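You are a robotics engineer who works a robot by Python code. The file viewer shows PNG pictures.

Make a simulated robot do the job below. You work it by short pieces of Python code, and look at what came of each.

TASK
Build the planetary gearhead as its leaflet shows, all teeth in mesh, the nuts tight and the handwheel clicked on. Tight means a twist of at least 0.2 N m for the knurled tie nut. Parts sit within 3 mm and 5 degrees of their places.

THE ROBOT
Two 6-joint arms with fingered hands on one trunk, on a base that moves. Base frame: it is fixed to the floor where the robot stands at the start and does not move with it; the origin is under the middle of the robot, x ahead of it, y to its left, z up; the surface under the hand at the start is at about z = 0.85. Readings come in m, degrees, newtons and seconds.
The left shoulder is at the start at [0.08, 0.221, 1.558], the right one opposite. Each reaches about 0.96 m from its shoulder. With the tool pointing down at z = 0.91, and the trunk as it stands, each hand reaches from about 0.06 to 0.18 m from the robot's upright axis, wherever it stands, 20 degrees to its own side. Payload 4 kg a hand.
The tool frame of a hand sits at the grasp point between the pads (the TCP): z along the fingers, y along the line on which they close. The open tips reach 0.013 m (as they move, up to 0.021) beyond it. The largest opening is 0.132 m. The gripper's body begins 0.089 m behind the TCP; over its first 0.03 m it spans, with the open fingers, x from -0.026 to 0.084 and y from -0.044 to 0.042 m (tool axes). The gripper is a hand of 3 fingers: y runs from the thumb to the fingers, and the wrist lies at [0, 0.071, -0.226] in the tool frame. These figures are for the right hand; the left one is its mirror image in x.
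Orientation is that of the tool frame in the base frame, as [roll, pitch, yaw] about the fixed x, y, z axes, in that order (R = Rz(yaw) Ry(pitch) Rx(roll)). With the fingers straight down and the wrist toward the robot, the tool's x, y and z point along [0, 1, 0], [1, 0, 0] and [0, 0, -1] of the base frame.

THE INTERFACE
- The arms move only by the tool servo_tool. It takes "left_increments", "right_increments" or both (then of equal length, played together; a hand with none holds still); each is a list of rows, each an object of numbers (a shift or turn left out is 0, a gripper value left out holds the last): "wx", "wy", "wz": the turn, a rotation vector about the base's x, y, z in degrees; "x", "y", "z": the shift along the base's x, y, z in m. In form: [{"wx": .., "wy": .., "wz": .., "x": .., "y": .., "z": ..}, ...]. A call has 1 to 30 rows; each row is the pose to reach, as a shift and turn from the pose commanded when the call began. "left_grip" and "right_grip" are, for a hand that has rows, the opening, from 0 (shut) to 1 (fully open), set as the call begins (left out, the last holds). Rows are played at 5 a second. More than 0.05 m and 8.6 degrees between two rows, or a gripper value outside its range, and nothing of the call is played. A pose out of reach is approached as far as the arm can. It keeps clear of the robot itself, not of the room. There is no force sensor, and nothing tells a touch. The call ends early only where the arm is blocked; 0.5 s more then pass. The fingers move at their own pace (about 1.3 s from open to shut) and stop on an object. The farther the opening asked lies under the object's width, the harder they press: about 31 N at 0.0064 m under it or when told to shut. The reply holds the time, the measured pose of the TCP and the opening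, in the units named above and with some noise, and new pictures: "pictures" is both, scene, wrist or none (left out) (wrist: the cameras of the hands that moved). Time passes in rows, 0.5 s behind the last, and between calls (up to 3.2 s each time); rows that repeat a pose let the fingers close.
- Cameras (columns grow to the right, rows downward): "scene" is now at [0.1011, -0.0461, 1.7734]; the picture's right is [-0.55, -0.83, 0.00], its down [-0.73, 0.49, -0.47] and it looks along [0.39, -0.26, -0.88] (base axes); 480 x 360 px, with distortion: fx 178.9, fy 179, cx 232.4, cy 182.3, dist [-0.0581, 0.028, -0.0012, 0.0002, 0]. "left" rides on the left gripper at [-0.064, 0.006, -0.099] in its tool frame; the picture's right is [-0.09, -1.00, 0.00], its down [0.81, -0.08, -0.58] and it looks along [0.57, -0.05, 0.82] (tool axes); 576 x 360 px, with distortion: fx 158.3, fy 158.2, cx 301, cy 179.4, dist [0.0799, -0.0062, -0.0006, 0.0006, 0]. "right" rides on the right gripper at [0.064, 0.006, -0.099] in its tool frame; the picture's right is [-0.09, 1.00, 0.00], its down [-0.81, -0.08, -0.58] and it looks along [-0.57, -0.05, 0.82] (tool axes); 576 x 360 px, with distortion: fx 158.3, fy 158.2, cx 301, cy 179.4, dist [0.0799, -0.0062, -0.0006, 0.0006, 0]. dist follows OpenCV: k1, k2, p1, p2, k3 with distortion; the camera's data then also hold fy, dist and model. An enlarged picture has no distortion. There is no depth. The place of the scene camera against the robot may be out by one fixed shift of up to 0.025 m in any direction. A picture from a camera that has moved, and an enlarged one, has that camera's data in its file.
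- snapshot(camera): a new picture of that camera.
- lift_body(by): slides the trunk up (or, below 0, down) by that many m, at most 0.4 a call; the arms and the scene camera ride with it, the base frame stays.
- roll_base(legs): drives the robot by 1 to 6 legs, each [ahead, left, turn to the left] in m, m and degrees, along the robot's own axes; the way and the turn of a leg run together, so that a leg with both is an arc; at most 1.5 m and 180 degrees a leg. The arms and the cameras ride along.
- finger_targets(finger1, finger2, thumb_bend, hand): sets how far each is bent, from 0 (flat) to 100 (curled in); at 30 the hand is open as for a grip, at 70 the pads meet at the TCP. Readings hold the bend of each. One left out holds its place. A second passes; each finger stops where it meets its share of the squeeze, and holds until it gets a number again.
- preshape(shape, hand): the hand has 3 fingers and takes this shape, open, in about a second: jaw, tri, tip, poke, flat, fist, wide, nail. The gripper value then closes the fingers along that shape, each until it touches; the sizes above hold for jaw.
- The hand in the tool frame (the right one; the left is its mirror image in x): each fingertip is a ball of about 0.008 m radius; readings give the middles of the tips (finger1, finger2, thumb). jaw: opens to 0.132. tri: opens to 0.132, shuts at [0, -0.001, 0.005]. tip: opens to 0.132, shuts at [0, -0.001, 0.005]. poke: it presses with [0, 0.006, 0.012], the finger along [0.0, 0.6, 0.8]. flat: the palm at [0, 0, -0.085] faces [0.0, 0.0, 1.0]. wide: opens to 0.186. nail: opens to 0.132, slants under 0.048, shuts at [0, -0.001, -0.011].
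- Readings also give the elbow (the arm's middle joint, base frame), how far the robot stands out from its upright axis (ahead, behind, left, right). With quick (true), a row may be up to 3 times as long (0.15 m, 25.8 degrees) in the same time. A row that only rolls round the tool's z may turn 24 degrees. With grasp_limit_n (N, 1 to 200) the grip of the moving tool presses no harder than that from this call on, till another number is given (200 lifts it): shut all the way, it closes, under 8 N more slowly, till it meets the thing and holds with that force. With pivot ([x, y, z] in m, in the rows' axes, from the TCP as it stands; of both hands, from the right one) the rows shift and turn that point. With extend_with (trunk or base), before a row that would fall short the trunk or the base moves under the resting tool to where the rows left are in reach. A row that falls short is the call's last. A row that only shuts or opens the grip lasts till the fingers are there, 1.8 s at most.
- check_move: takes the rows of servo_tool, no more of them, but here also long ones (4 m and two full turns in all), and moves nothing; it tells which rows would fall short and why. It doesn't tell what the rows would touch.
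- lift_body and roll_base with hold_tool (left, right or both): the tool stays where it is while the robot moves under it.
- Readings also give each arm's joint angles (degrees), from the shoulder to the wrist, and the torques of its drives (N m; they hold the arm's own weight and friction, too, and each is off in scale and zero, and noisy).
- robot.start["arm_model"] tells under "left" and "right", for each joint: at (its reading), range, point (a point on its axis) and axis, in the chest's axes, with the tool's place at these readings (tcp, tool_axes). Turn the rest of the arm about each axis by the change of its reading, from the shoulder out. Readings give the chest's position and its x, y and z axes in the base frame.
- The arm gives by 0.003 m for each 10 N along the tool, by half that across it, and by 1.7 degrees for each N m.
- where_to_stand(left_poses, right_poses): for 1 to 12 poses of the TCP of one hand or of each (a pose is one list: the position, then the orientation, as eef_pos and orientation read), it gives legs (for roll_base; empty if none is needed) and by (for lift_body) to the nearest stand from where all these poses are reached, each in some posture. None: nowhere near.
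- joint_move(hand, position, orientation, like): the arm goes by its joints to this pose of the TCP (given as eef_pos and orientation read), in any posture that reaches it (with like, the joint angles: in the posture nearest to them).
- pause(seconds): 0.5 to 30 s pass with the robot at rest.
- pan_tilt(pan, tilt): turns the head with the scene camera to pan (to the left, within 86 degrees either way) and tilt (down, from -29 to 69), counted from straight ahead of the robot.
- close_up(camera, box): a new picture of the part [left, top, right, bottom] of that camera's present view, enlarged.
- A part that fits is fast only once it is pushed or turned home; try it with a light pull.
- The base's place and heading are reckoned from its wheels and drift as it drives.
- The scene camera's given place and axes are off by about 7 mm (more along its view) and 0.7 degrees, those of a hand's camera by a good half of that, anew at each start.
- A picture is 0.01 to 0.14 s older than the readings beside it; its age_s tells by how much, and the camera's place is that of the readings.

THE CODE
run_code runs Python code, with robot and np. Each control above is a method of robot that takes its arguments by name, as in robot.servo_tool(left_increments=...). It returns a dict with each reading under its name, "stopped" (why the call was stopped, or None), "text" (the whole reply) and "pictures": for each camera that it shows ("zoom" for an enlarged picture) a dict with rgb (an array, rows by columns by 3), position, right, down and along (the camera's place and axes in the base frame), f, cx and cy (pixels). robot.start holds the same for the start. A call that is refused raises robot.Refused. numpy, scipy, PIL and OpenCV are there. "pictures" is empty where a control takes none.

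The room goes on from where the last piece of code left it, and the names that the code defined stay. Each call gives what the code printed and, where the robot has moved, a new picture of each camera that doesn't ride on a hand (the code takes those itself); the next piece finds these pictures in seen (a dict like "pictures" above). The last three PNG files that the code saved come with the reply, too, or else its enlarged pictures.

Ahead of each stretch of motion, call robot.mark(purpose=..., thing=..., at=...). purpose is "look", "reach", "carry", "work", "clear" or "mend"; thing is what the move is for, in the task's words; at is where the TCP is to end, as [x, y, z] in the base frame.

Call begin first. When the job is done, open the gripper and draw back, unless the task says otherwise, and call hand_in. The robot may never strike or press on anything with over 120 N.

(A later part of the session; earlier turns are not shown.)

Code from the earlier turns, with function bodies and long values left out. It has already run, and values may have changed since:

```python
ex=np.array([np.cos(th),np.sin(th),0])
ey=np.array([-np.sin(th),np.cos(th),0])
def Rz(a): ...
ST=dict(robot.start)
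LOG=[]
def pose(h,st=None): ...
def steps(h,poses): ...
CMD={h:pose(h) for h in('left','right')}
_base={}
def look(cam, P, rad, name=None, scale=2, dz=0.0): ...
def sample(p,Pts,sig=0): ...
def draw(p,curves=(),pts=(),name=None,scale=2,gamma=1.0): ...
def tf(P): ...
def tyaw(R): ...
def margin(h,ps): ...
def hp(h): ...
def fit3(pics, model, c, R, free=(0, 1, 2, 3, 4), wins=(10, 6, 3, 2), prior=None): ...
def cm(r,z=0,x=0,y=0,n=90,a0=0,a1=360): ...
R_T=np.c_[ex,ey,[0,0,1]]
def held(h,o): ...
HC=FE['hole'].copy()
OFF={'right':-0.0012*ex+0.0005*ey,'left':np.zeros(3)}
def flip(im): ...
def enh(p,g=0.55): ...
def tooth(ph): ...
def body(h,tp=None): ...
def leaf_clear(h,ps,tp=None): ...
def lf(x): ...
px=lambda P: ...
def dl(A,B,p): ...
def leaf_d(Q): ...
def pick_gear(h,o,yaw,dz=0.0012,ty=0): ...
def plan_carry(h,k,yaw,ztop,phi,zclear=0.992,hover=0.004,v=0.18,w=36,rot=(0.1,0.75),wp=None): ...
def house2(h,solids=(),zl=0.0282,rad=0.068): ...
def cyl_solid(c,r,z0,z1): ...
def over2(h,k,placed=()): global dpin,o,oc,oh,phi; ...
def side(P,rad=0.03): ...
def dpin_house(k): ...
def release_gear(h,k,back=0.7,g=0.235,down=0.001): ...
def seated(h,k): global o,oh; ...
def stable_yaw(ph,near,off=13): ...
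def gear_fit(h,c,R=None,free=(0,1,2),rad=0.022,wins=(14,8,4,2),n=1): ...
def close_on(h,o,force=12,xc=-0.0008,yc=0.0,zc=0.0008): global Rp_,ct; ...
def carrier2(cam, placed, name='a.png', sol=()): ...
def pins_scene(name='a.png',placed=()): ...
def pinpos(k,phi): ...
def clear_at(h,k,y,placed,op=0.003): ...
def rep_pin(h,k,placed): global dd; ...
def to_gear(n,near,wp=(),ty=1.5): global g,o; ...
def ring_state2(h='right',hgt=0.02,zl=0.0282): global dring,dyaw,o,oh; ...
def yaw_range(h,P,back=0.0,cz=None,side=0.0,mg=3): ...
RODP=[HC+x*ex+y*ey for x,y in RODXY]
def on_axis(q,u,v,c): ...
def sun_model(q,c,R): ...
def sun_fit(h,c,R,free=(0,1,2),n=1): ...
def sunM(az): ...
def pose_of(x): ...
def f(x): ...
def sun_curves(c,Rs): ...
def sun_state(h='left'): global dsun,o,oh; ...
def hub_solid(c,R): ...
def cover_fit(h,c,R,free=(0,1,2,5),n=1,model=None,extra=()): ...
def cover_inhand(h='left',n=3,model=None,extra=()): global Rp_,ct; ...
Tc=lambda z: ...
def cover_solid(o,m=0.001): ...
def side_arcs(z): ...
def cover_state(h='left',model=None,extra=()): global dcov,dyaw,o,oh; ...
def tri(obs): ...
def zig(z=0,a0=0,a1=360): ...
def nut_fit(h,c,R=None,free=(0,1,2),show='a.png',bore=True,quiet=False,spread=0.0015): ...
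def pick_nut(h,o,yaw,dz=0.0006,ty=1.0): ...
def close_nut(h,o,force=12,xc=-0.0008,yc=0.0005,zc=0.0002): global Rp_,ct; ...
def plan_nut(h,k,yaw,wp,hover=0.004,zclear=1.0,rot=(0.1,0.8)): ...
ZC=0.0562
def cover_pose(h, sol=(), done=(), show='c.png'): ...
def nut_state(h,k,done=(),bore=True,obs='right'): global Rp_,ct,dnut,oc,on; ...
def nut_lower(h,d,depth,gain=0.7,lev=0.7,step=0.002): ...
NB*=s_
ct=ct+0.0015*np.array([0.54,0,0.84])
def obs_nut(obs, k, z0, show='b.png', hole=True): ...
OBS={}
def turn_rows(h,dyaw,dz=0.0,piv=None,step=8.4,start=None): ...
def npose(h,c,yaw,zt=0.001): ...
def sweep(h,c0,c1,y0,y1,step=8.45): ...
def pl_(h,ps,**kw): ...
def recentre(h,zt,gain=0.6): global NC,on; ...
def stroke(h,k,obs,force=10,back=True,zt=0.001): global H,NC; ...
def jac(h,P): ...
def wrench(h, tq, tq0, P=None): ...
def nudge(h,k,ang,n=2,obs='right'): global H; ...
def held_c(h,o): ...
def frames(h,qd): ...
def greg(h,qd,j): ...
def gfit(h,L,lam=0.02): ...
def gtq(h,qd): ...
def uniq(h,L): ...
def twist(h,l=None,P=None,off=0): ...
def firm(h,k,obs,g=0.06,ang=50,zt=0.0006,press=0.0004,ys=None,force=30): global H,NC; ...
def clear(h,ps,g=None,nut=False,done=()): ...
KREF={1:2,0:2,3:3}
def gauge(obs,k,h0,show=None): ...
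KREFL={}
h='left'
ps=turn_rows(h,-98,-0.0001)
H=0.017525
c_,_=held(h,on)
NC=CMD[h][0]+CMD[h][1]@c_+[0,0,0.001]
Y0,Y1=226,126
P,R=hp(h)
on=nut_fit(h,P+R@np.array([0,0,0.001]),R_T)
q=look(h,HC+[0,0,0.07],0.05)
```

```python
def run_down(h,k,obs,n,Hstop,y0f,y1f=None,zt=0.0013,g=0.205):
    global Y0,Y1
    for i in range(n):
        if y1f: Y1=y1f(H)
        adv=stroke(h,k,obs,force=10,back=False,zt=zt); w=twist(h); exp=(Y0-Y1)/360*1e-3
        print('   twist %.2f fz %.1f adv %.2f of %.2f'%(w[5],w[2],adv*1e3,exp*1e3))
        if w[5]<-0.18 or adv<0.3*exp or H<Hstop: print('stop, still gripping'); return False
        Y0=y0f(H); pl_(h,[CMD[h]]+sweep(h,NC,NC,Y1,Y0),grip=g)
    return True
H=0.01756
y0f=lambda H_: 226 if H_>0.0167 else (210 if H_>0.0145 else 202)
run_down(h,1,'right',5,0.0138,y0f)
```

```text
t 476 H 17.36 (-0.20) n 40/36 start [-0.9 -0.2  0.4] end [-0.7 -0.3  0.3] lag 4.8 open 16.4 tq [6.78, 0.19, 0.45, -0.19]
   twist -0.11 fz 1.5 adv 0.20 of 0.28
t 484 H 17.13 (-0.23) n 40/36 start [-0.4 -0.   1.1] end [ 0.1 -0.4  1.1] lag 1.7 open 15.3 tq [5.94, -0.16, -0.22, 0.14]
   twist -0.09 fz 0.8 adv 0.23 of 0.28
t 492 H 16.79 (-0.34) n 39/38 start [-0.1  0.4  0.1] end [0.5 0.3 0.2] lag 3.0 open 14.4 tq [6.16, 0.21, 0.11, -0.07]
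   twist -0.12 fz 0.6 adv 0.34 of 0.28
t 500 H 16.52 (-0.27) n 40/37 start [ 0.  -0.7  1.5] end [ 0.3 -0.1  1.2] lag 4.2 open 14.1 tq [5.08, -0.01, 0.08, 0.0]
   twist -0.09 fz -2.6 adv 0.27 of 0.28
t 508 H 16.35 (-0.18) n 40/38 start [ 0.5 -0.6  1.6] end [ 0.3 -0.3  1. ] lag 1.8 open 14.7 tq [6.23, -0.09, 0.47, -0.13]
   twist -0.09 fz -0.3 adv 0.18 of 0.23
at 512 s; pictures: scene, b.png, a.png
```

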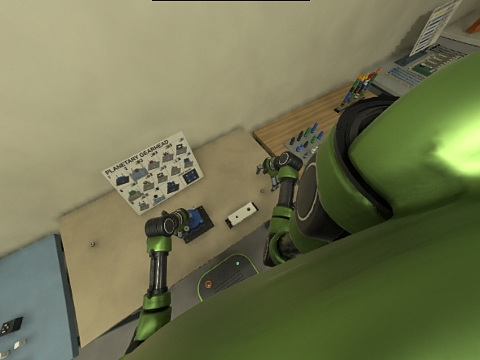

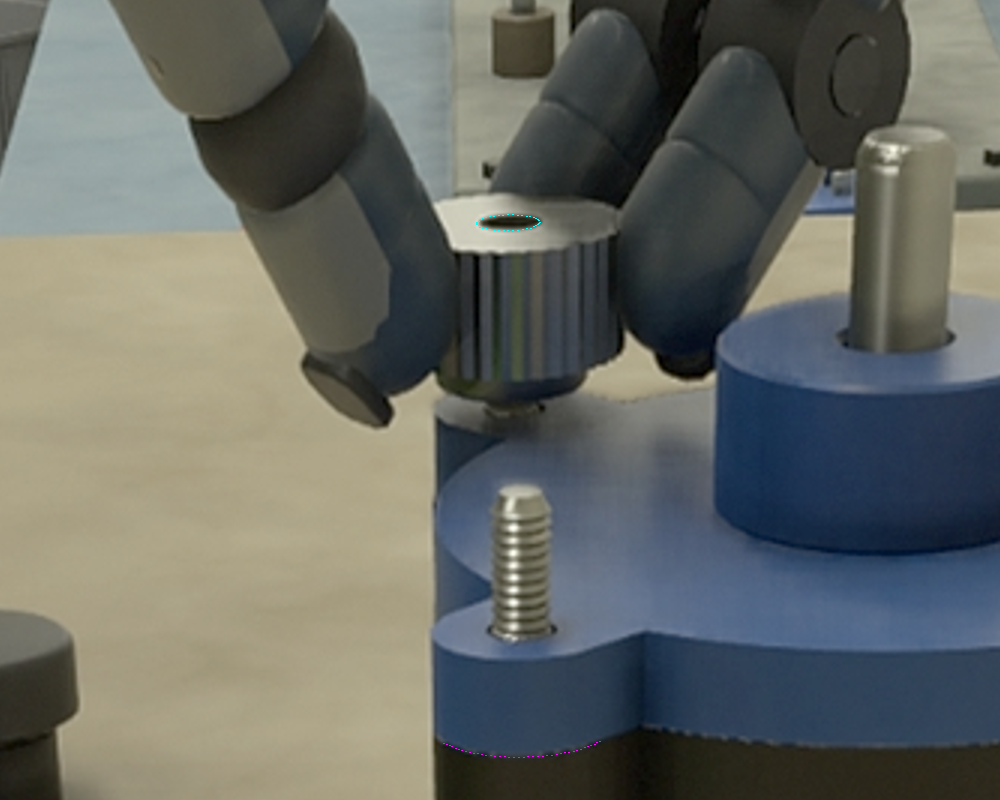

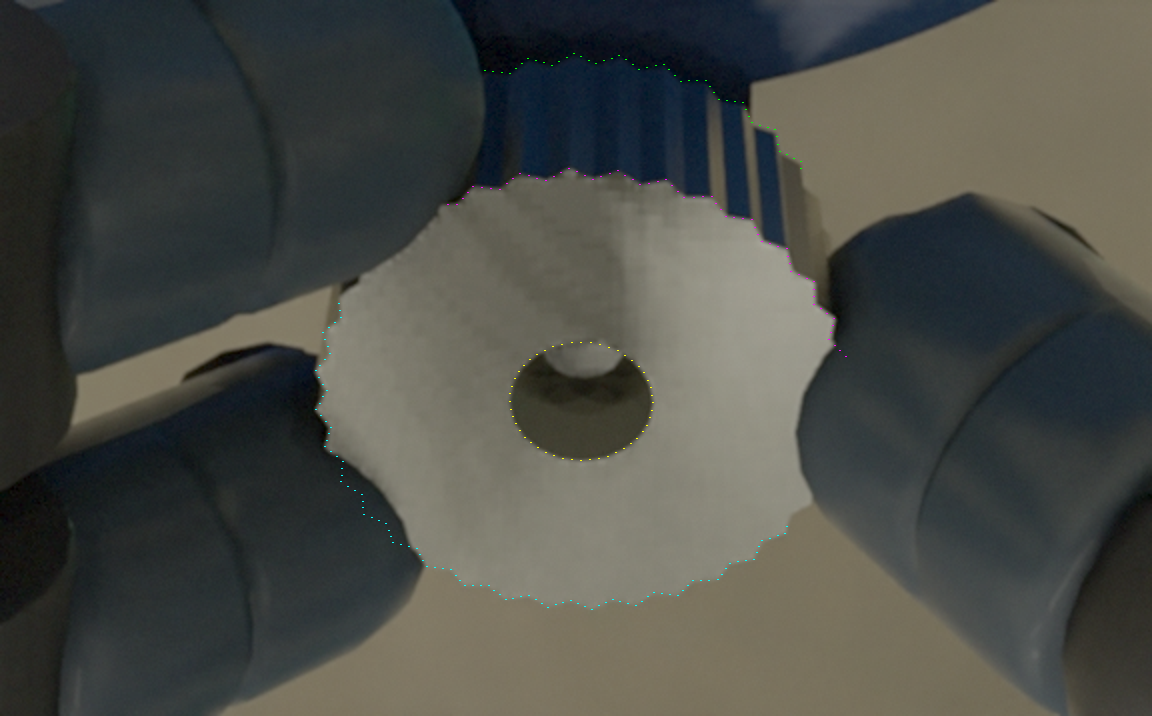

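```python
for l in LOG:
    if l['time']>295 and l['left_opening']<0.024: print(l['time'],l['left_opening'],l['left_bend'],(np.array(l['left_fingertips'])[:,1:]*1e3).round(1).tolist())
```

```text
297.1 0.0172 [66.0, 65.0, 64.0] [[14.9, 5.2], [16.2, 5.1], [-16.4, 2.9]]
300.4 0.0163 [66.0, 66.0, 64.0] [[14.9, 5.2], [15.6, 5.0], [-16.3, 4.7]]
301.5 0.0163 [66.0, 66.0, 64.0] [[14.9, 5.2], [15.6, 5.0], [-16.3, 4.7]]
302.6 0.0163 [66.0, 66.0, 64.0] [[14.7, 5.2], [15.6, 5.0], [-16.3, 4.7]]
303.7 0.0163 [66.0, 66.0, 64.0] [[14.7, 5.2], [15.6, 5.0], [-18.2, 3.7]]
304.6 0.0173 [66.0, 66.0, 64.0] [[14.7, 5.2], [15.6, 5.0], [-16.3, 2.5]]
307.9 0.018 [66.0, 66.0, 64.0] [[14.7, 5.2], [15.6, 5.0], [-17.9, 2.7]]
316.7 0.0176 [67.0, 66.0, 64.0] [[14.2, 4.9], [15.0, 5.1], [-17.7, 4.6]]
325.1 0.0194 [66.0, 66.0, 63.0] [[14.5, 5.2], [15.0, 4.4], [-17.7, 2.8]]
334.2 0.019 [66.0, 66.0, 64.0] [[13.4, 4.9], [15.4, 4.3], [-18.4, 2.8]]
342.7 0.0182 [66.0, 66.0, 64.0] [[15.4, 5.1], [15.3, 4.9], [-17.9, 4.3]]
351.2 0.0178 [66.0, 66.0, 64.0] [[14.6, 5.3], [15.0, 4.9], [-17.9, 4.6]]
359.5 0.0182 [67.0, 66.0, 64.0] [[14.1, 4.8], [15.0, 5.0], [-17.7, 4.0]]
368.1 0.0166 [66.0, 66.0, 65.0] [[15.4, 5.4], [15.8, 4.3], [-17.3, 4.3]]
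376.8 0.0185 [66.0, 66.0, 64.0] [[15.1, 4.5], [15.2, 4.7], [-18.2, 2.9]]
385.2 0.0173 [66.0, 66.0, 65.0] [[14.5, 4.1], [14.9, 5.4], [-16.9, 3.8]]
393.9 0.0164 [66.0, 66.0, 65.0] [[13.5, 5.1], [14.5, 4.7], [-17.9, 3.7]]
402.5 0.0182 [66.0, 66.0, 65.0] [[14.9, 3.8], [16.4, 5.1], [-17.0, 4.0]]
411.2 0.0178 [67.0, 66.0, 64.0] [[14.0, 3.1], [14.9, 4.5], [-18.3, 4.1]]
419.9 0.0172 [67.0, 66.0, 64.0] [[13.8, 4.7], [14.4, 4.6], [-17.9, 3.7]]
428.6 0.0186 [67.0, 66.0, 64.0] [[12.5, 3.4], [14.7, 3.7], [-18.2, 2.8]]
437.1 0.0174 [68.0, 67.0, 65.0] [[12.7, 2.8], [12.9, 3.8], [-16.3, 2.5]]
441.6 0.0138 [73.0, 68.0, 65.0] [[1.5, 2.9], [12.8, 4.3], [-12.9, 1.4]]
442.6 0.013 [73.0, 68.0, 65.0] [[1.5, 2.9], [12.8, 4.3], [-12.9, 1.4]]
443.3 0.0129 [73.0, 67.0, 65.0] [[1.5, 2.9], [12.8, 4.3], [-12.9, 1.4]]
449.3 0.0156 [67.0, 70.0, 65.0] [[14.0, 4.4], [9.0, 3.7], [-13.6, 1.7]]
458.1 0.0189 [66.0, 66.0, 64.0] [[14.5, 4.9], [15.6, 4.6], [-17.7, 2.5]]
461.9 0.0189 [66.0, 66.0, 64.0] [[14.5, 4.9], [15.6, 4.6], [-17.7, 2.5]]
463.5 0.0189 [66.0, 66.0, 64.0] [[14.5, 4.9], [15.6, 4.6], [-17.7, 2.5]]
464.5 0.0192 [66.0, 66.0, 63.0] [[13.9, 4.9], [15.6, 4.6], [-17.7, 2.5]]
467.6 0.0196 [67.0, 67.0, 63.0] [[13.9, 4.9], [13.6, 3.3], [-17.7, 2.5]]
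475.8 0.0164 [66.0, 66.0, 64.0] [[15.5, 4.6], [13.9, 4.7], [-17.9, 3.1]]
483.9 0.0153 [66.0, 66.0, 65.0] [[15.5, 5.2], [15.1, 4.6], [-18.3, 3.4]]
491.9 0.0144 [66.0, 65.0, 66.0] [[15.0, 4.4], [16.8, 5.2], [-17.6, 4.1]]
500.3 0.0141 [66.0, 65.0, 65.0] [[13.5, 5.8], [16.5, 5.0], [-17.0, 3.9]]
508.0 0.0147 [66.0, 66.0, 65.0] [[14.7, 4.6], [15.9, 5.2], [-17.3, 4.2]]
at 512 s; pictures: none, as the robot has not moved
```

```python
run_down(h,1,'right',8,0.0140,y0f)
```

```text
t 516 H 16.09 (-0.26) n 39/36 start [0.2 0.3 2.2] end [0.4 0.6 1.4] lag 0.2 open 15.6 tq [6.14, -0.23, -0.02, 0.08]
   twist -0.09 fz 0.3 adv 0.26 of 0.23
t 524 H 15.79 (-0.30) n 40/39 start [0.1 0.  1.8] end [0.2 0.5 0.5] lag 1.6 open 16.8 tq [6.07, -0.23, 0.34, -0.08]
   twist -0.11 fz -0.5 adv 0.30 of 0.23
t 531 H 15.53 (-0.27) n 40/38 start [-0.8 -0.1  1.4] end [-0.3  0.3  0.6] lag 3.7 open 17.6 tq [6.39, -0.16, 0.85, -0.28]
   twist -0.11 fz -1.0 adv 0.27 of 0.23
t 539 H 15.29 (-0.23) n 37/37 start [ 0.2 -0.1  1.5] end [ 0.7 -0.1  1. ] lag 2.5 open 16.4 tq [5.84, -0.19, -0.11, 0.1]
   twist -0.09 fz 0.3 adv 0.23 of 0.23
t 546 H 15.08 (-0.21) n 33/38 start [-0.4 -0.1  0.9] end [ 0.6 -0.3  1.2] lag 0.4 open 15.9 tq [5.94, 0.21, 0.11, 0.08]
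   twist 0.03 fz 0.1 adv 0.21 of 0.23
t 557 H 14.80 (-0.28) n 40/32 start [0.5 0.5 0.7] end [ 0.8 -0.1  1.1] lag -2.6 open 12.3 tq [5.93, -0.16, -0.17, 0.09]
   twist -0.12 fz 0.5 adv 0.28 of 0.23
t 564 H 14.65 (-0.14) n 40/37 start [0.5 0.2 1.5] end [ 0.6 -0.6  1.1] lag -4.1 open 18.2 tq [5.9, 0.45, 0.15, -0.1]
   twist -0.10 fz -0.3 adv 0.14 of 0.23
t 571 H 14.46 (-0.19) n 40/32 start [-0.1  0.4  0.7] end [ 0.7 -0.5  0.4] lag 2.2 open 11.3 tq [5.9, -0.14, -0.23, 0.13]
   twist -0.11 fz 0.5 adv 0.19 of 0.23
at 575 s; pictures: scene, b.png, a.png
```

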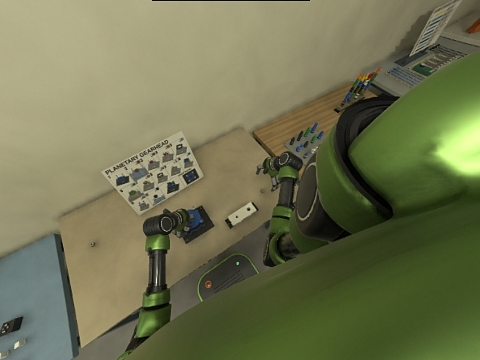

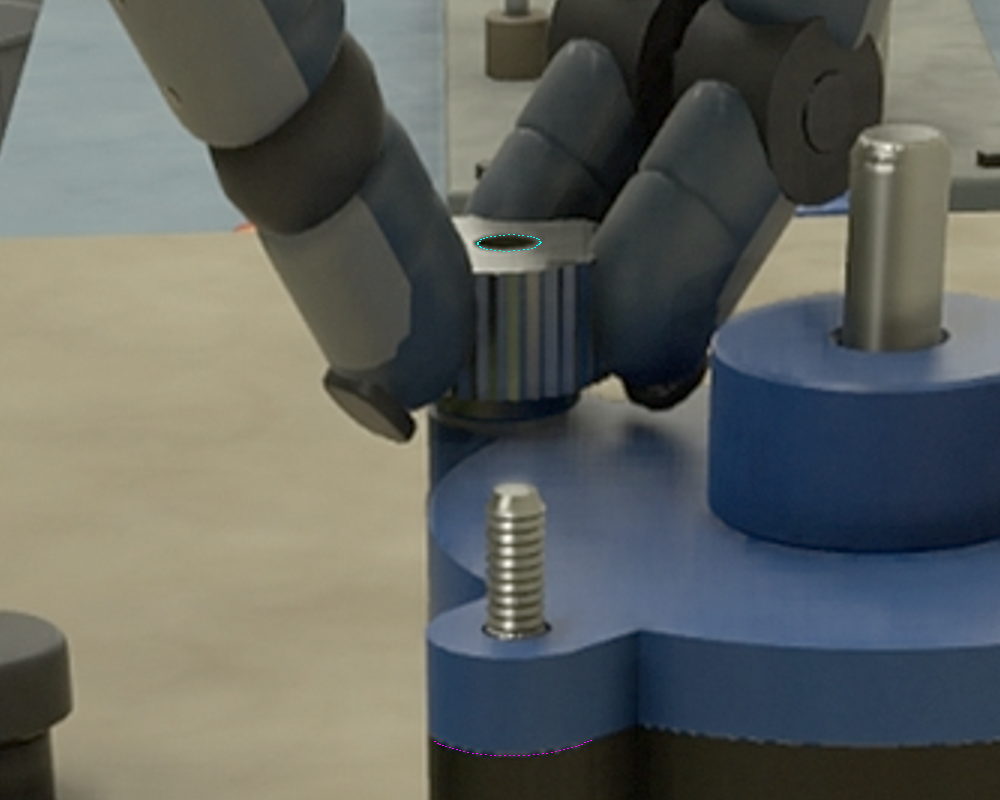

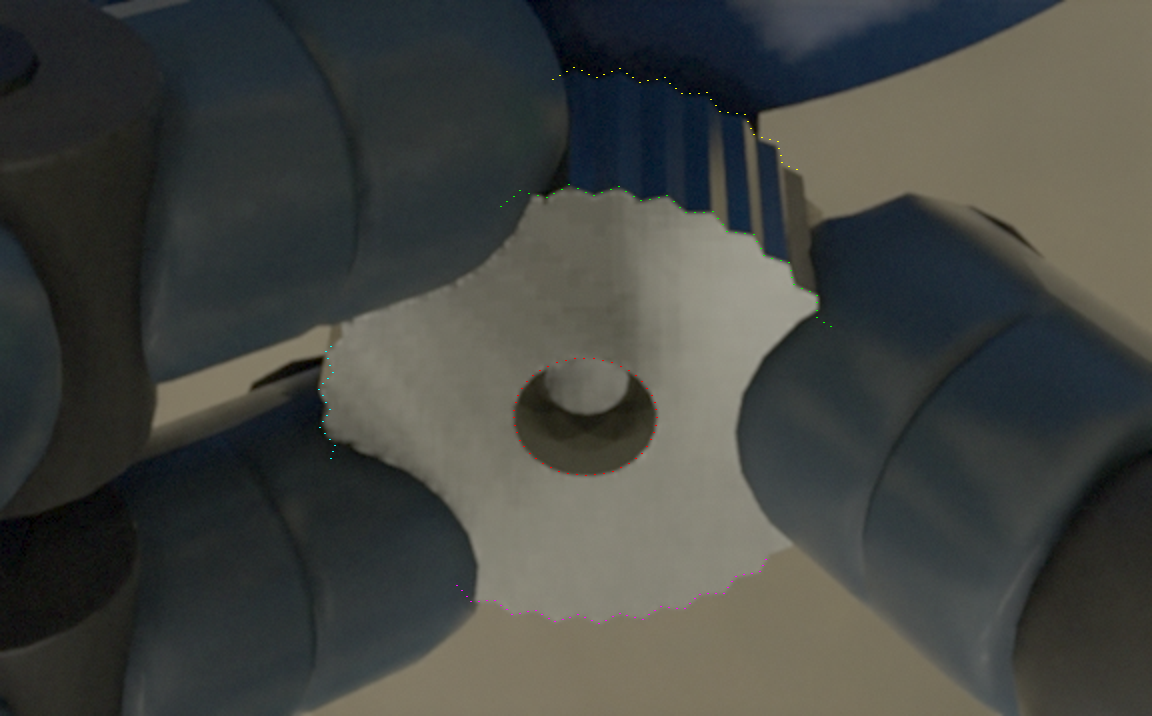

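```python
for l in LOG:
    if l['time']>508: print(l['time'],l['left_opening'],l['left_bend'],(np.array(l['left_fingertips'])[:,1:]*1e3).round(1).tolist(),tf(np.array(l['left_eef_pos'])).round(1),round(tyaw(pose('left',l)[1])%360,1),twist('left',l).round(2))
print(gauge('right',1,H,'b.png')); P,R=hp(h); on=nut_fit(h,P+R@np.array([0,0,0.001]),R_T)
```

```text
512.1 0.0254 [62.0, 62.0, 63.0] [[22.0, 5.5], [22.3, 4.7], [-22.3, 5.3]] [ 560.6 -187.   969.1] 210.4 [ 0.21  0.04 -0.42  0.01 -0.01  0.07]
515.9 0.0156 [66.0, 65.0, 65.0] [[15.7, 4.4], [16.1, 4.5], [-17.5, 3.9]] [ 558.4 -190.   968.7] 126.0 [ 2.75  1.37  0.27  0.01 -0.01 -0.09]
519.9 0.0257 [62.0, 62.0, 62.0] [[21.5, 5.1], [21.5, 4.9], [-22.5, 5.0]] [ 558.8 -187.8  969.3] 210.4 [-0.17  0.29 -0.43 -0.    0.01 -0.04]
523.7 0.0168 [66.0, 65.0, 65.0] [[15.6, 4.7], [16.4, 4.8], [-17.2, 4.5]] [ 557.2 -188.5  967.5] 126.3 [ 3.82  0.08 -0.48  0.01 -0.   -0.11]
527.4 0.0259 [62.0, 62.0, 62.0] [[21.2, 4.6], [21.6, 5.4], [-22.2, 4.0]] [ 559.2 -189.3  967.9] 210.0 [ 0.13  0.46 -0.25  0.   -0.01  0.1 ]
531.2 0.0176 [66.0, 66.0, 65.0] [[16.3, 5.4], [16.3, 5.5], [-17.0, 4.3]] [ 558.2 -188.3  967.6] 126.3 [ 5.13 -1.84 -1.01  0.01 -0.   -0.11]
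534.8 0.0267 [62.0, 62.0, 62.0] [[22.0, 5.4], [20.9, 4.7], [-23.2, 4.3]] [ 560.6 -188.1  968.8] 210.3 [ 0.09  0.31 -0.62  0.   -0.01  0.11]
538.8 0.0164 [66.0, 66.0, 65.0] [[14.3, 4.9], [16.1, 5.0], [-16.6, 4.8]] [ 558.9 -188.7  967.3] 126.2 [ 2.4   1.51  0.26  0.01 -0.   -0.09]
542.5 0.0264 [62.0, 62.0, 62.0] [[20.7, 6.8], [21.9, 5.6], [-22.2, 4.7]] [ 559.8 -187.7  967. ] 210.0 [-0.17  1.13  0.77  0.01 -0.    0.08]
546.2 0.0159 [66.0, 66.0, 64.0] [[14.0, 5.8], [16.8, 4.7], [-18.8, 3.4]] [ 559.1 -187.3  968. ] 126.3 [ 1.35 -0.1   0.1   0.01 -0.    0.03]
550.0 0.026 [62.0, 62.0, 62.0] [[21.2, 4.7], [21.7, 4.7], [-22.6, 3.8]] [ 560.3 -188.1  967.1] 210.2 [-0.18  0.75 -2.16  0.   -0.01  0.03]
556.6 0.0123 [67.0, 66.0, 66.0] [[13.4, 5.0], [14.0, 5.4], [-14.9, 4.6]] [ 558.5 -188.1  966.4] 126.1 [ 2.21  1.62  0.49  0.01 -0.   -0.12]
560.4 0.0282 [62.0, 62.0, 61.0] [[21.2, 4.9], [20.9, 4.7], [-22.6, 3.7]] [ 560.4 -188.5  968.1] 210.2 [ 0.17  0.34 -0.49 -0.   -0.01  0.11]
564.0 0.0182 [67.0, 66.0, 64.0] [[13.9, 4.2], [14.8, 5.4], [-18.4, 2.6]] [ 559.8 -188.6  966.9] 126.4 [ 0.8  -1.08 -0.3   0.01 -0.   -0.1 ]
567.6 0.0273 [62.0, 62.0, 61.0] [[21.8, 6.4], [20.7, 5.7], [-22.7, 4.2]] [ 560.6 -187.9  966.5] 210.2 [ 0.1   0.39 -0.04  0.   -0.01  0.11]
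571.3 0.0113 [68.0, 68.0, 66.0] [[11.2, 4.7], [12.3, 4.7], [-14.3, 3.5]] [ 560.3 -189.4  965.2] 126.2 [ 1.87  1.77  0.54  0.01 -0.01 -0.11]
574.9 0.0275 [62.0, 62.0, 62.0] [[21.6, 4.8], [21.6, 4.9], [-23.4, 4.3]] [ 560.1 -188.7  968.1] 202.2 [ 0.19  0.29 -0.49 -0.   -0.01  0.1 ]
(np.float64(0.014387873704415521), 40, 32)
nut [560.22, -187.46, 966.63] tilt(d,l) [0. 0.] yaw 5.38 n 277/330 rms 0.41 | in tool [0.33 0.69 2.19] axis [0.83 1.76]
tip r 24.5 z -2.2; tip r 23.9 z -1.9; tip r 24.0 z -2.9;
at 575 s; pictures: b.png, a.png
```

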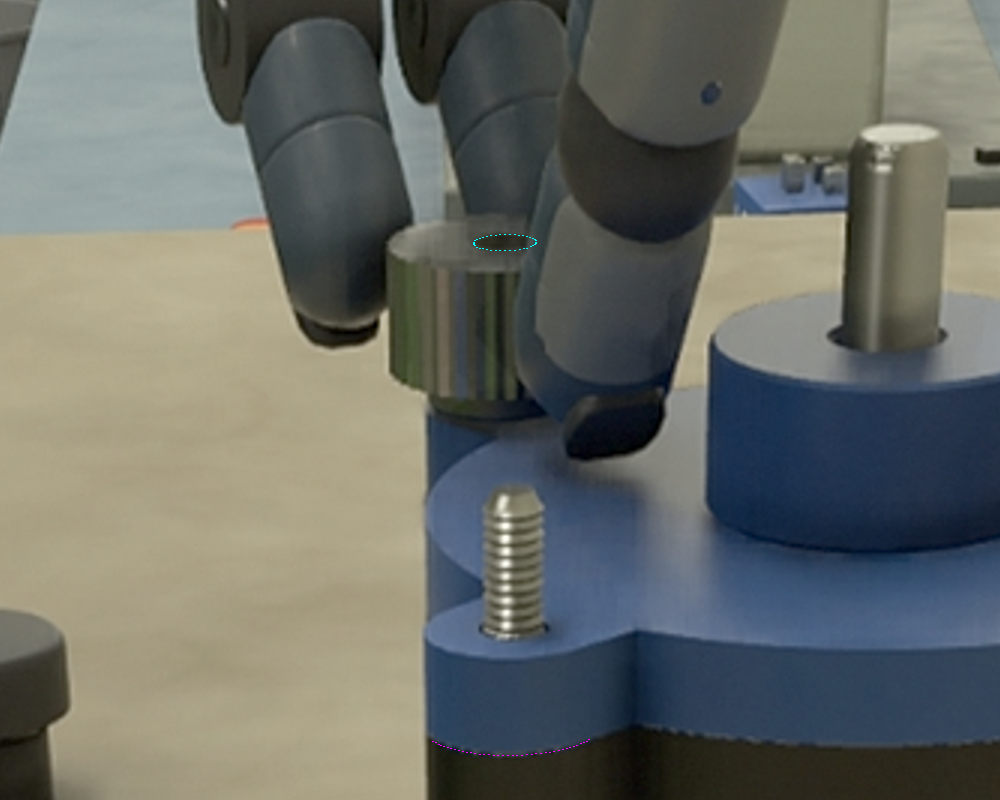

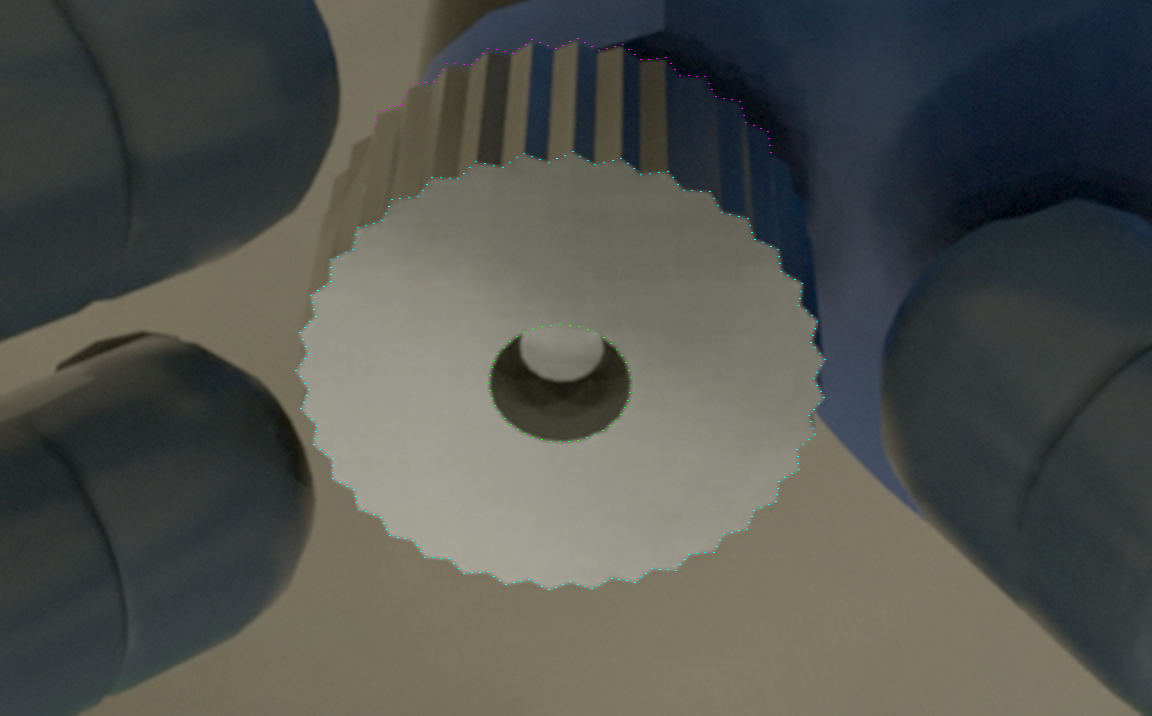

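```python
H=0.01442
run_down(h,1,'right',3,0.0134,y0f,zt=0.0016); print(ST['left_fingertips'])
```

```text
t 578 H 14.23 (-0.19) n 40/40 start [0.3 0.7 2.1] end [0.1 0.  0.9] lag -4.4 open 17.4 tq [4.93, -0.35, -0.23, 0.17]
   twist -0.09 fz -2.2 adv 0.19 of 0.21
t 588 H 13.92 (-0.31) n 40/26 start [-0.1 -0.6  1.1] end [ 0.9 -0.9  0.6] lag 2.1 open 10.9 tq [6.04, -0.17, -0.11, 0.1]
   twist -0.09 fz 0.7 adv 0.31 of 0.21
t 595 H 13.74 (-0.18) n 39/37 start [0.  0.4 2. ] end [0.2 0.1 1.2] lag -2.4 open 16.8 tq [5.71, -0.17, -0.13, 0.1]
   twist -0.11 fz -0.2 adv 0.18 of 0.21
[[-0.0129, 0.0206, 0.0052], [0.013, 0.0211, 0.0055], [0.0003, -0.0222, 0.0048]]
at 605 s; pictures: scene, b.png, a.png
```

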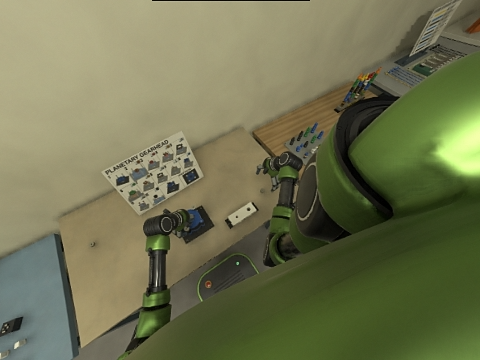

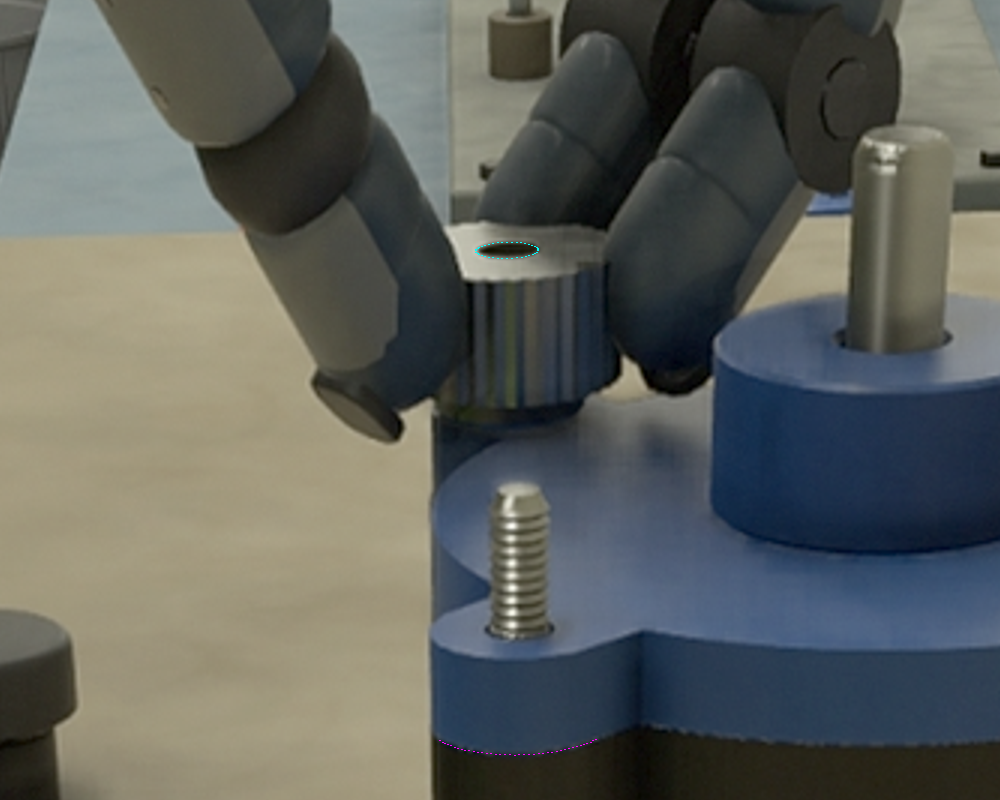

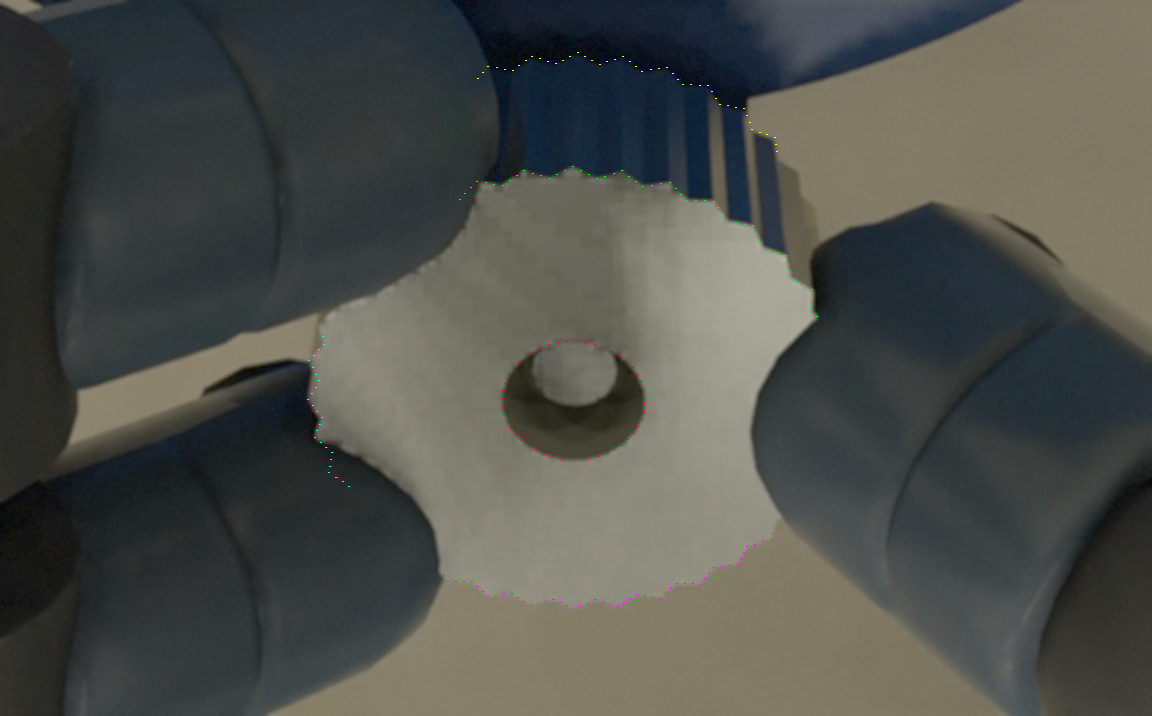

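```python
run_down(h,1,'right',3,0.0128,y0f,zt=0.0014); print(ST['left_fingertips'])
```

```text
t 615 H 13.85 (+0.12) n 40/27 start [0.8 0.5 0.9] end [-1.4 -0.2  0.7] lag 4.0 open 9.2 tq [6.74, 0.11, 0.65, -0.24]
   twist -0.10 fz 0.8 adv -0.12 of 0.21
stop, still gripping
[[-0.0124, 0.0108, 0.0042], [0.0128, 0.0068, 0.0037], [0.0004, -0.015, 0.0028]]
at 615 s; pictures: scene, b.png, a.png
```

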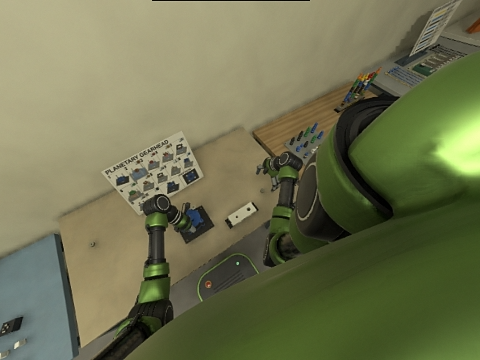

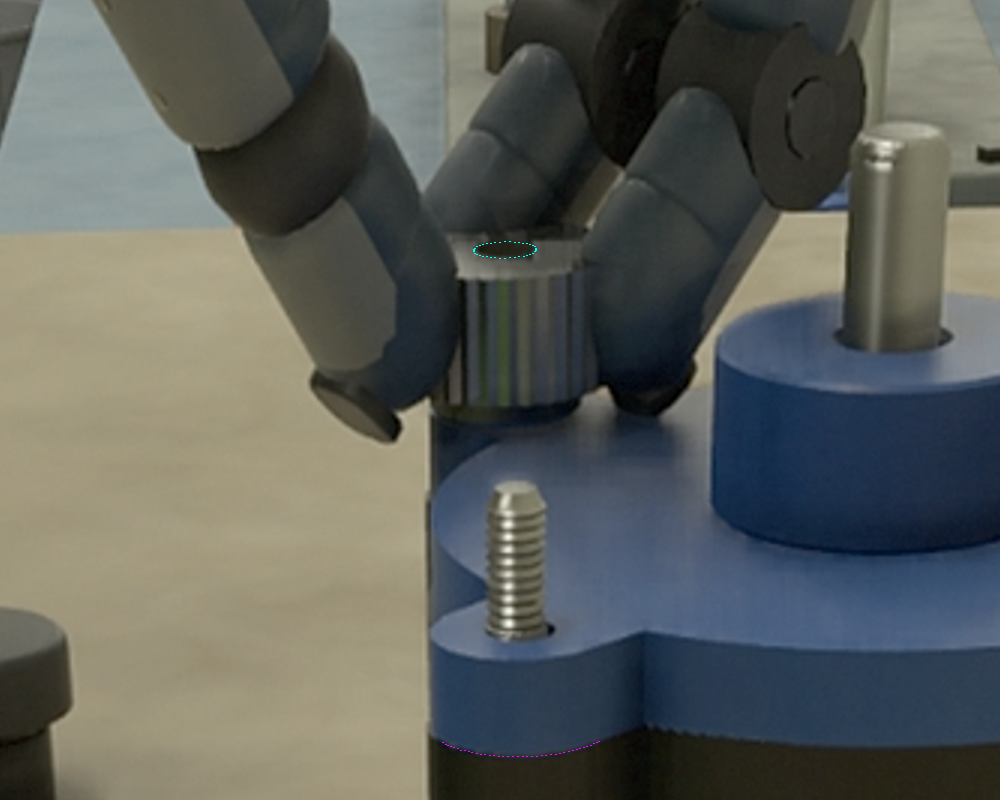

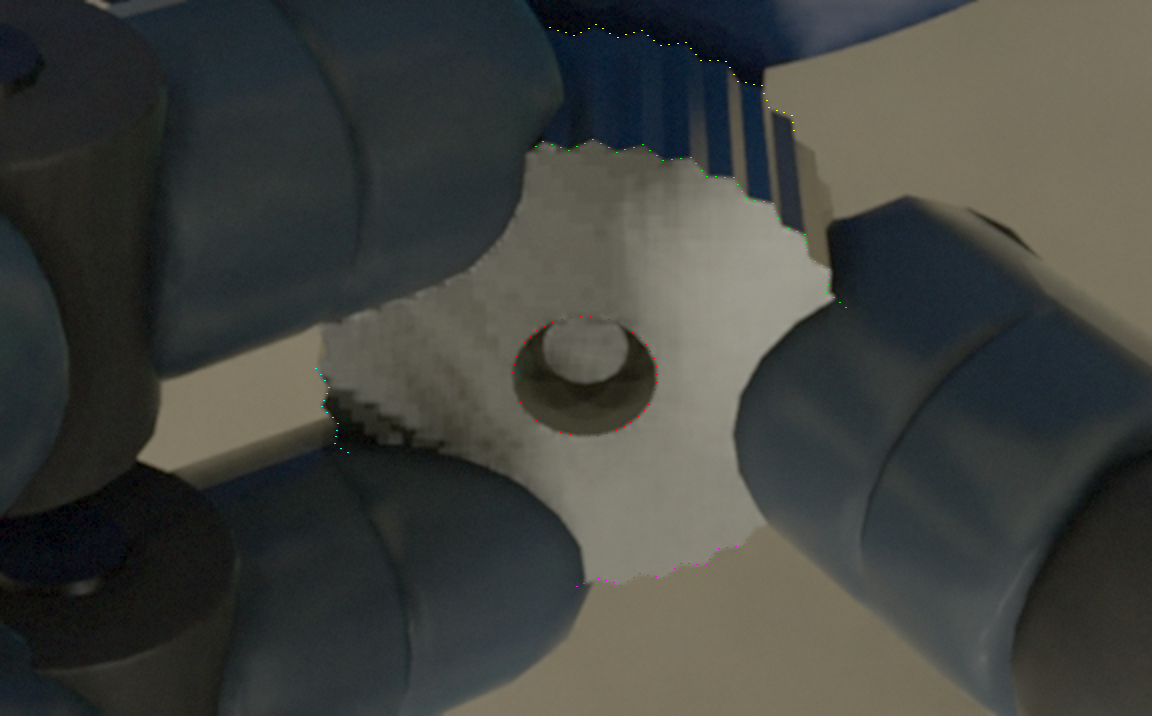

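```python
def stroke(h,k,obs,force=12,back=False,zt=0.001,g=0.10):
    global NC,H
    c_=recentre(h,zt); ph0=on['ph']; dz=np.array([0,0,-(Y0-Y1)/360*0.001])
    p0=npose(h,NC,Y0); pl_(h,[p0,p0]+sweep(h,NC,NC+dz,Y0,Y1),grip=g,grasp_limit_n=force); NC=NC+dz
    H0=H; H,n1,n2=gauge(obs,k,H-0.0002,'b.png'); P,R=hp(h)
    o_=nut_fit(h,P+R@np.array([0,0,zt]),R_T,quiet=True); c2,_=held(h,o_); slip=(o_['ph']-ph0+(Y0-Y1)+5)%10-5
    print('t %.0f H %.2f (%+.2f) n %d/%d start'%(ST['time'],H*1e3,(H-H0)*1e3,n1,n2),(c_*1e3).round(1),'end',(c2*1e3).round(1),'lag %.1f'%slip,'tips',(np.array(ST[h+'_fingertips'])[:,1]*1e3).round(1))
    return H0-H
def swing(h,y,g=0.205,ys=None):
    global Y0
    Y0=y; pl_(h,[CMD[h]]+sweep(h,NC,NC,Y1 if ys is None else ys,Y0),grip=g)
swing(h,200); H=gauge('right',1,H,'c.png')[0]; print(H)
stroke(h,1,'right',force=15,zt=0.0016); print(twist(h).round(2))
```

```text
0.013799383331710935
t 623 H 13.77 (-0.03) n 40/39 start [-0.4 -0.4  1.4] end [0.4 0.3 0.7] lag -1.4 tips [ 12.8  13.7 -16.4]
[ 1.66  2.16 -1.61  0.    0.   -0.28]
at 623 s; pictures: scene, c.png, b.png, a.png
```

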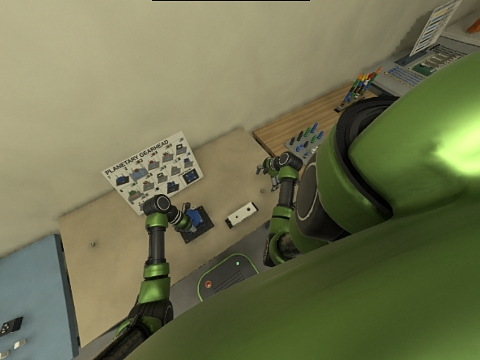

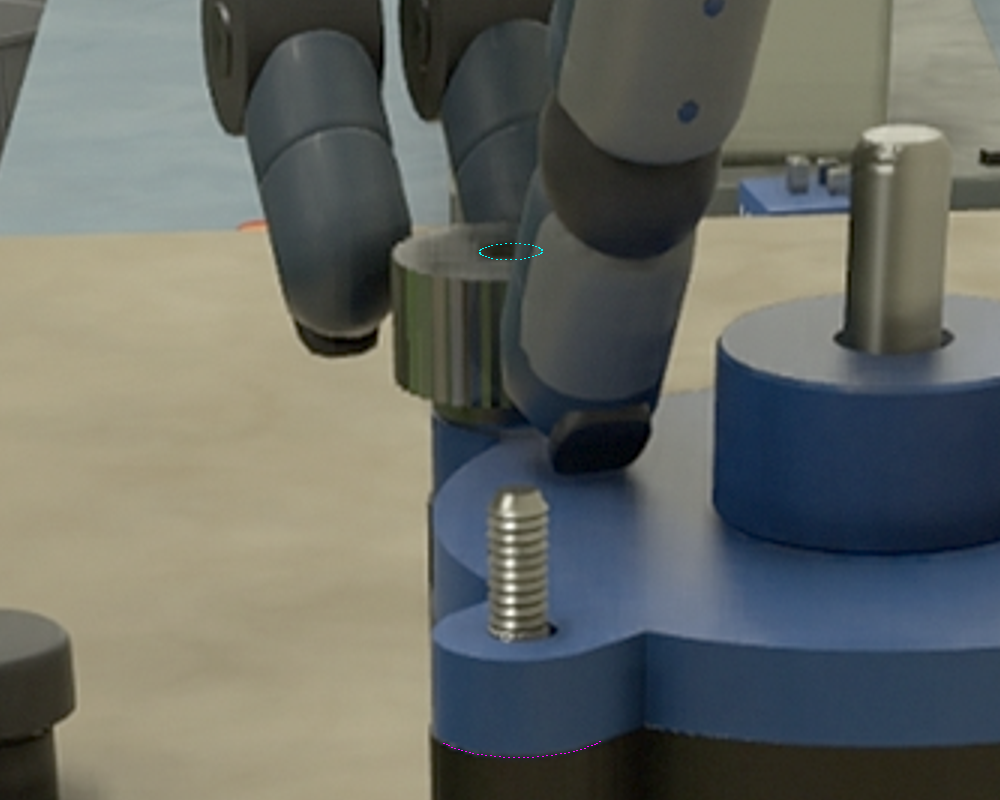

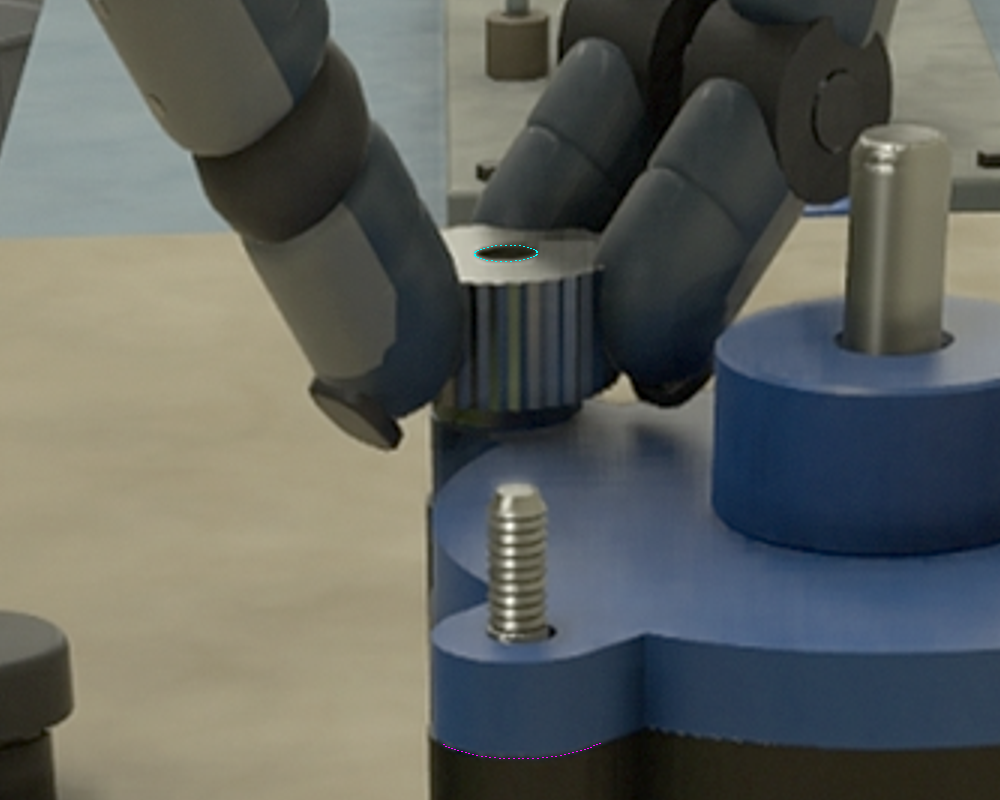

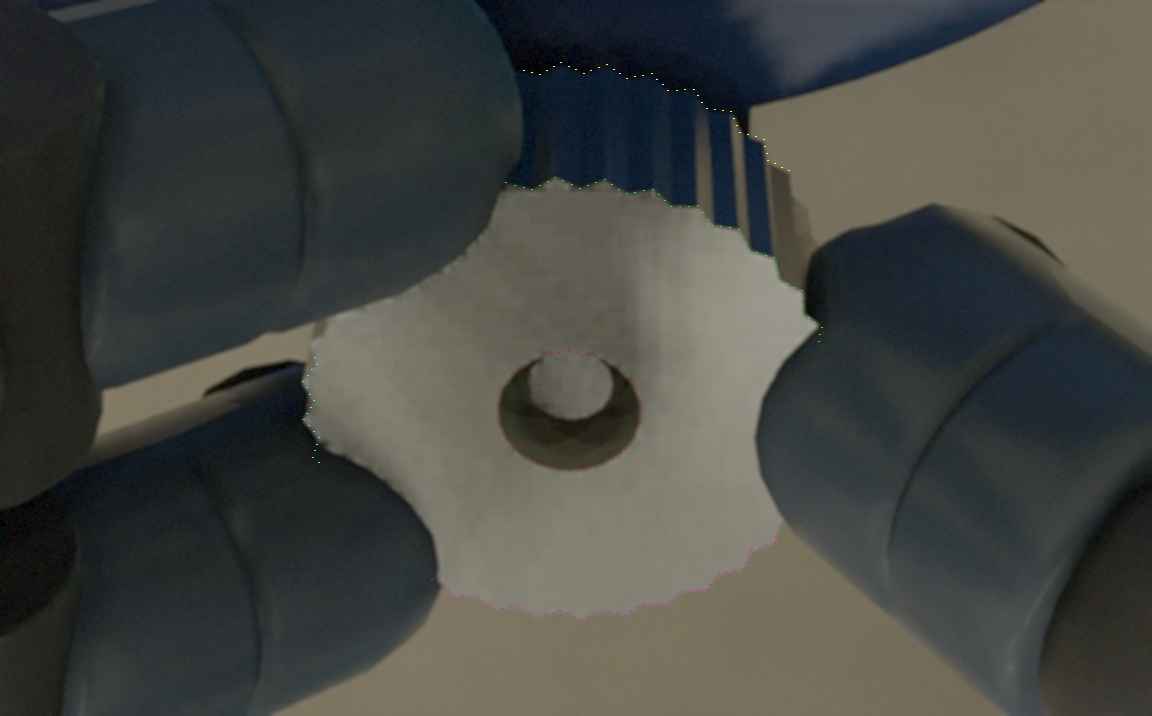

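```python
robot.mark(purpose='work',thing='knurled tie nut (second): tighten',at=CMD[h][0].tolist())
firm('left',1,'right',g=0.06,ang=42,zt=0.0009,press=0.0003)
```

```text
Traceback (most recent call last):
  File "code238", line 2, in <module>
    firm('left',1,'right',g=0.06,ang=42,zt=0.0009,press=0.0003)
    ~~~~^^^^^^^^^^^^^^^^^^^^^^^^^^^^^^^^^^^^^^^^^^^^^^^^^^^^^^^
  File "code216", line 5, in firm
    c_=recentre(h,0.0013,gain=0.7); ph0=on['ph']; H0=gauge(obs,k,H,'c.png')[0]
  File "code207", line 4, in recentre
    assert on['n']>110 and np.abs(c_[:2]).max()<0.004,(on['n'],c_)
           ^^^^^^^^^^^^^^^^^^^^^^^^^^^^^^^^^^^^^^^^^^
AssertionError: (100, array([-0.00138668, -0.00135796, -0.00330067]))
at 625 s; pictures: scene, a.png
```

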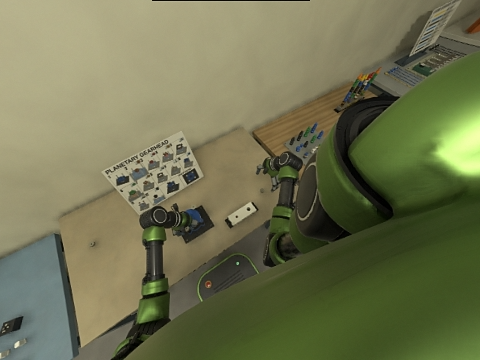

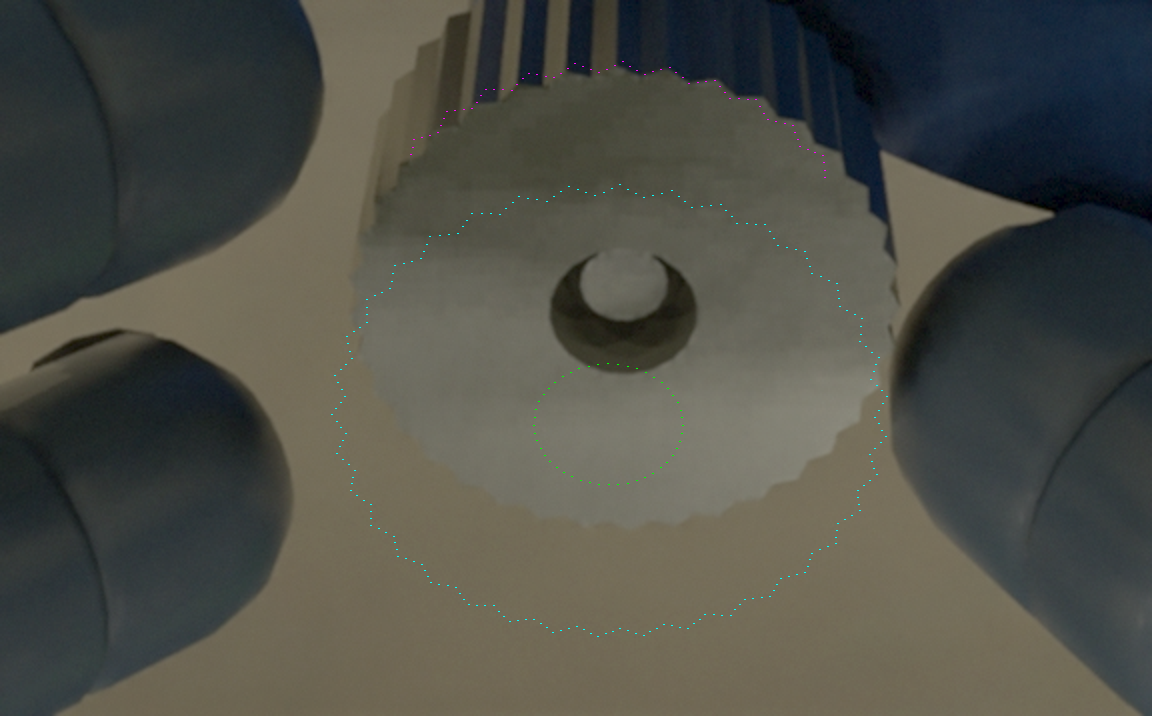

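```python
print(tf(CMD[h][0]),tf(pose(h)[0]),tf(hp(h)[0]),tyaw(hp(h)[1])%360,twist(h).round(2),ST['chest position'])
_base.pop('left',None); P,R=hp(h); print(tf(P),tyaw(R)%360)
on=nut_fit(h,P+R@np.array([-0.003,-0.001,0.002]),R_T,spread=0.003)
```

```text
[ 559.91 -187.36  967.85] [ 555.06 -185.28  964.5 ] [ 555.68 -184.96  965.12] 168.08038521313426 [ 9.82 -6.33 -0.2  -0.   -0.01  0.22] [0.1006, -0.2576, 1.5778]
[ 555.68 -184.96  965.12] 168.08038521313426
nut [560.53, -187.73, 964.94] tilt(d,l) [0. 0.] yaw 7.33 n 251/330 rms 0.37 | in tool [-5.32 -1.71  0.01] axis [1.3  1.86]
tip r 24.7 z -5.0; tip r 29.6 z -3.5; tip r 21.9 z -4.9;
at 627 s; pictures: a.png
```

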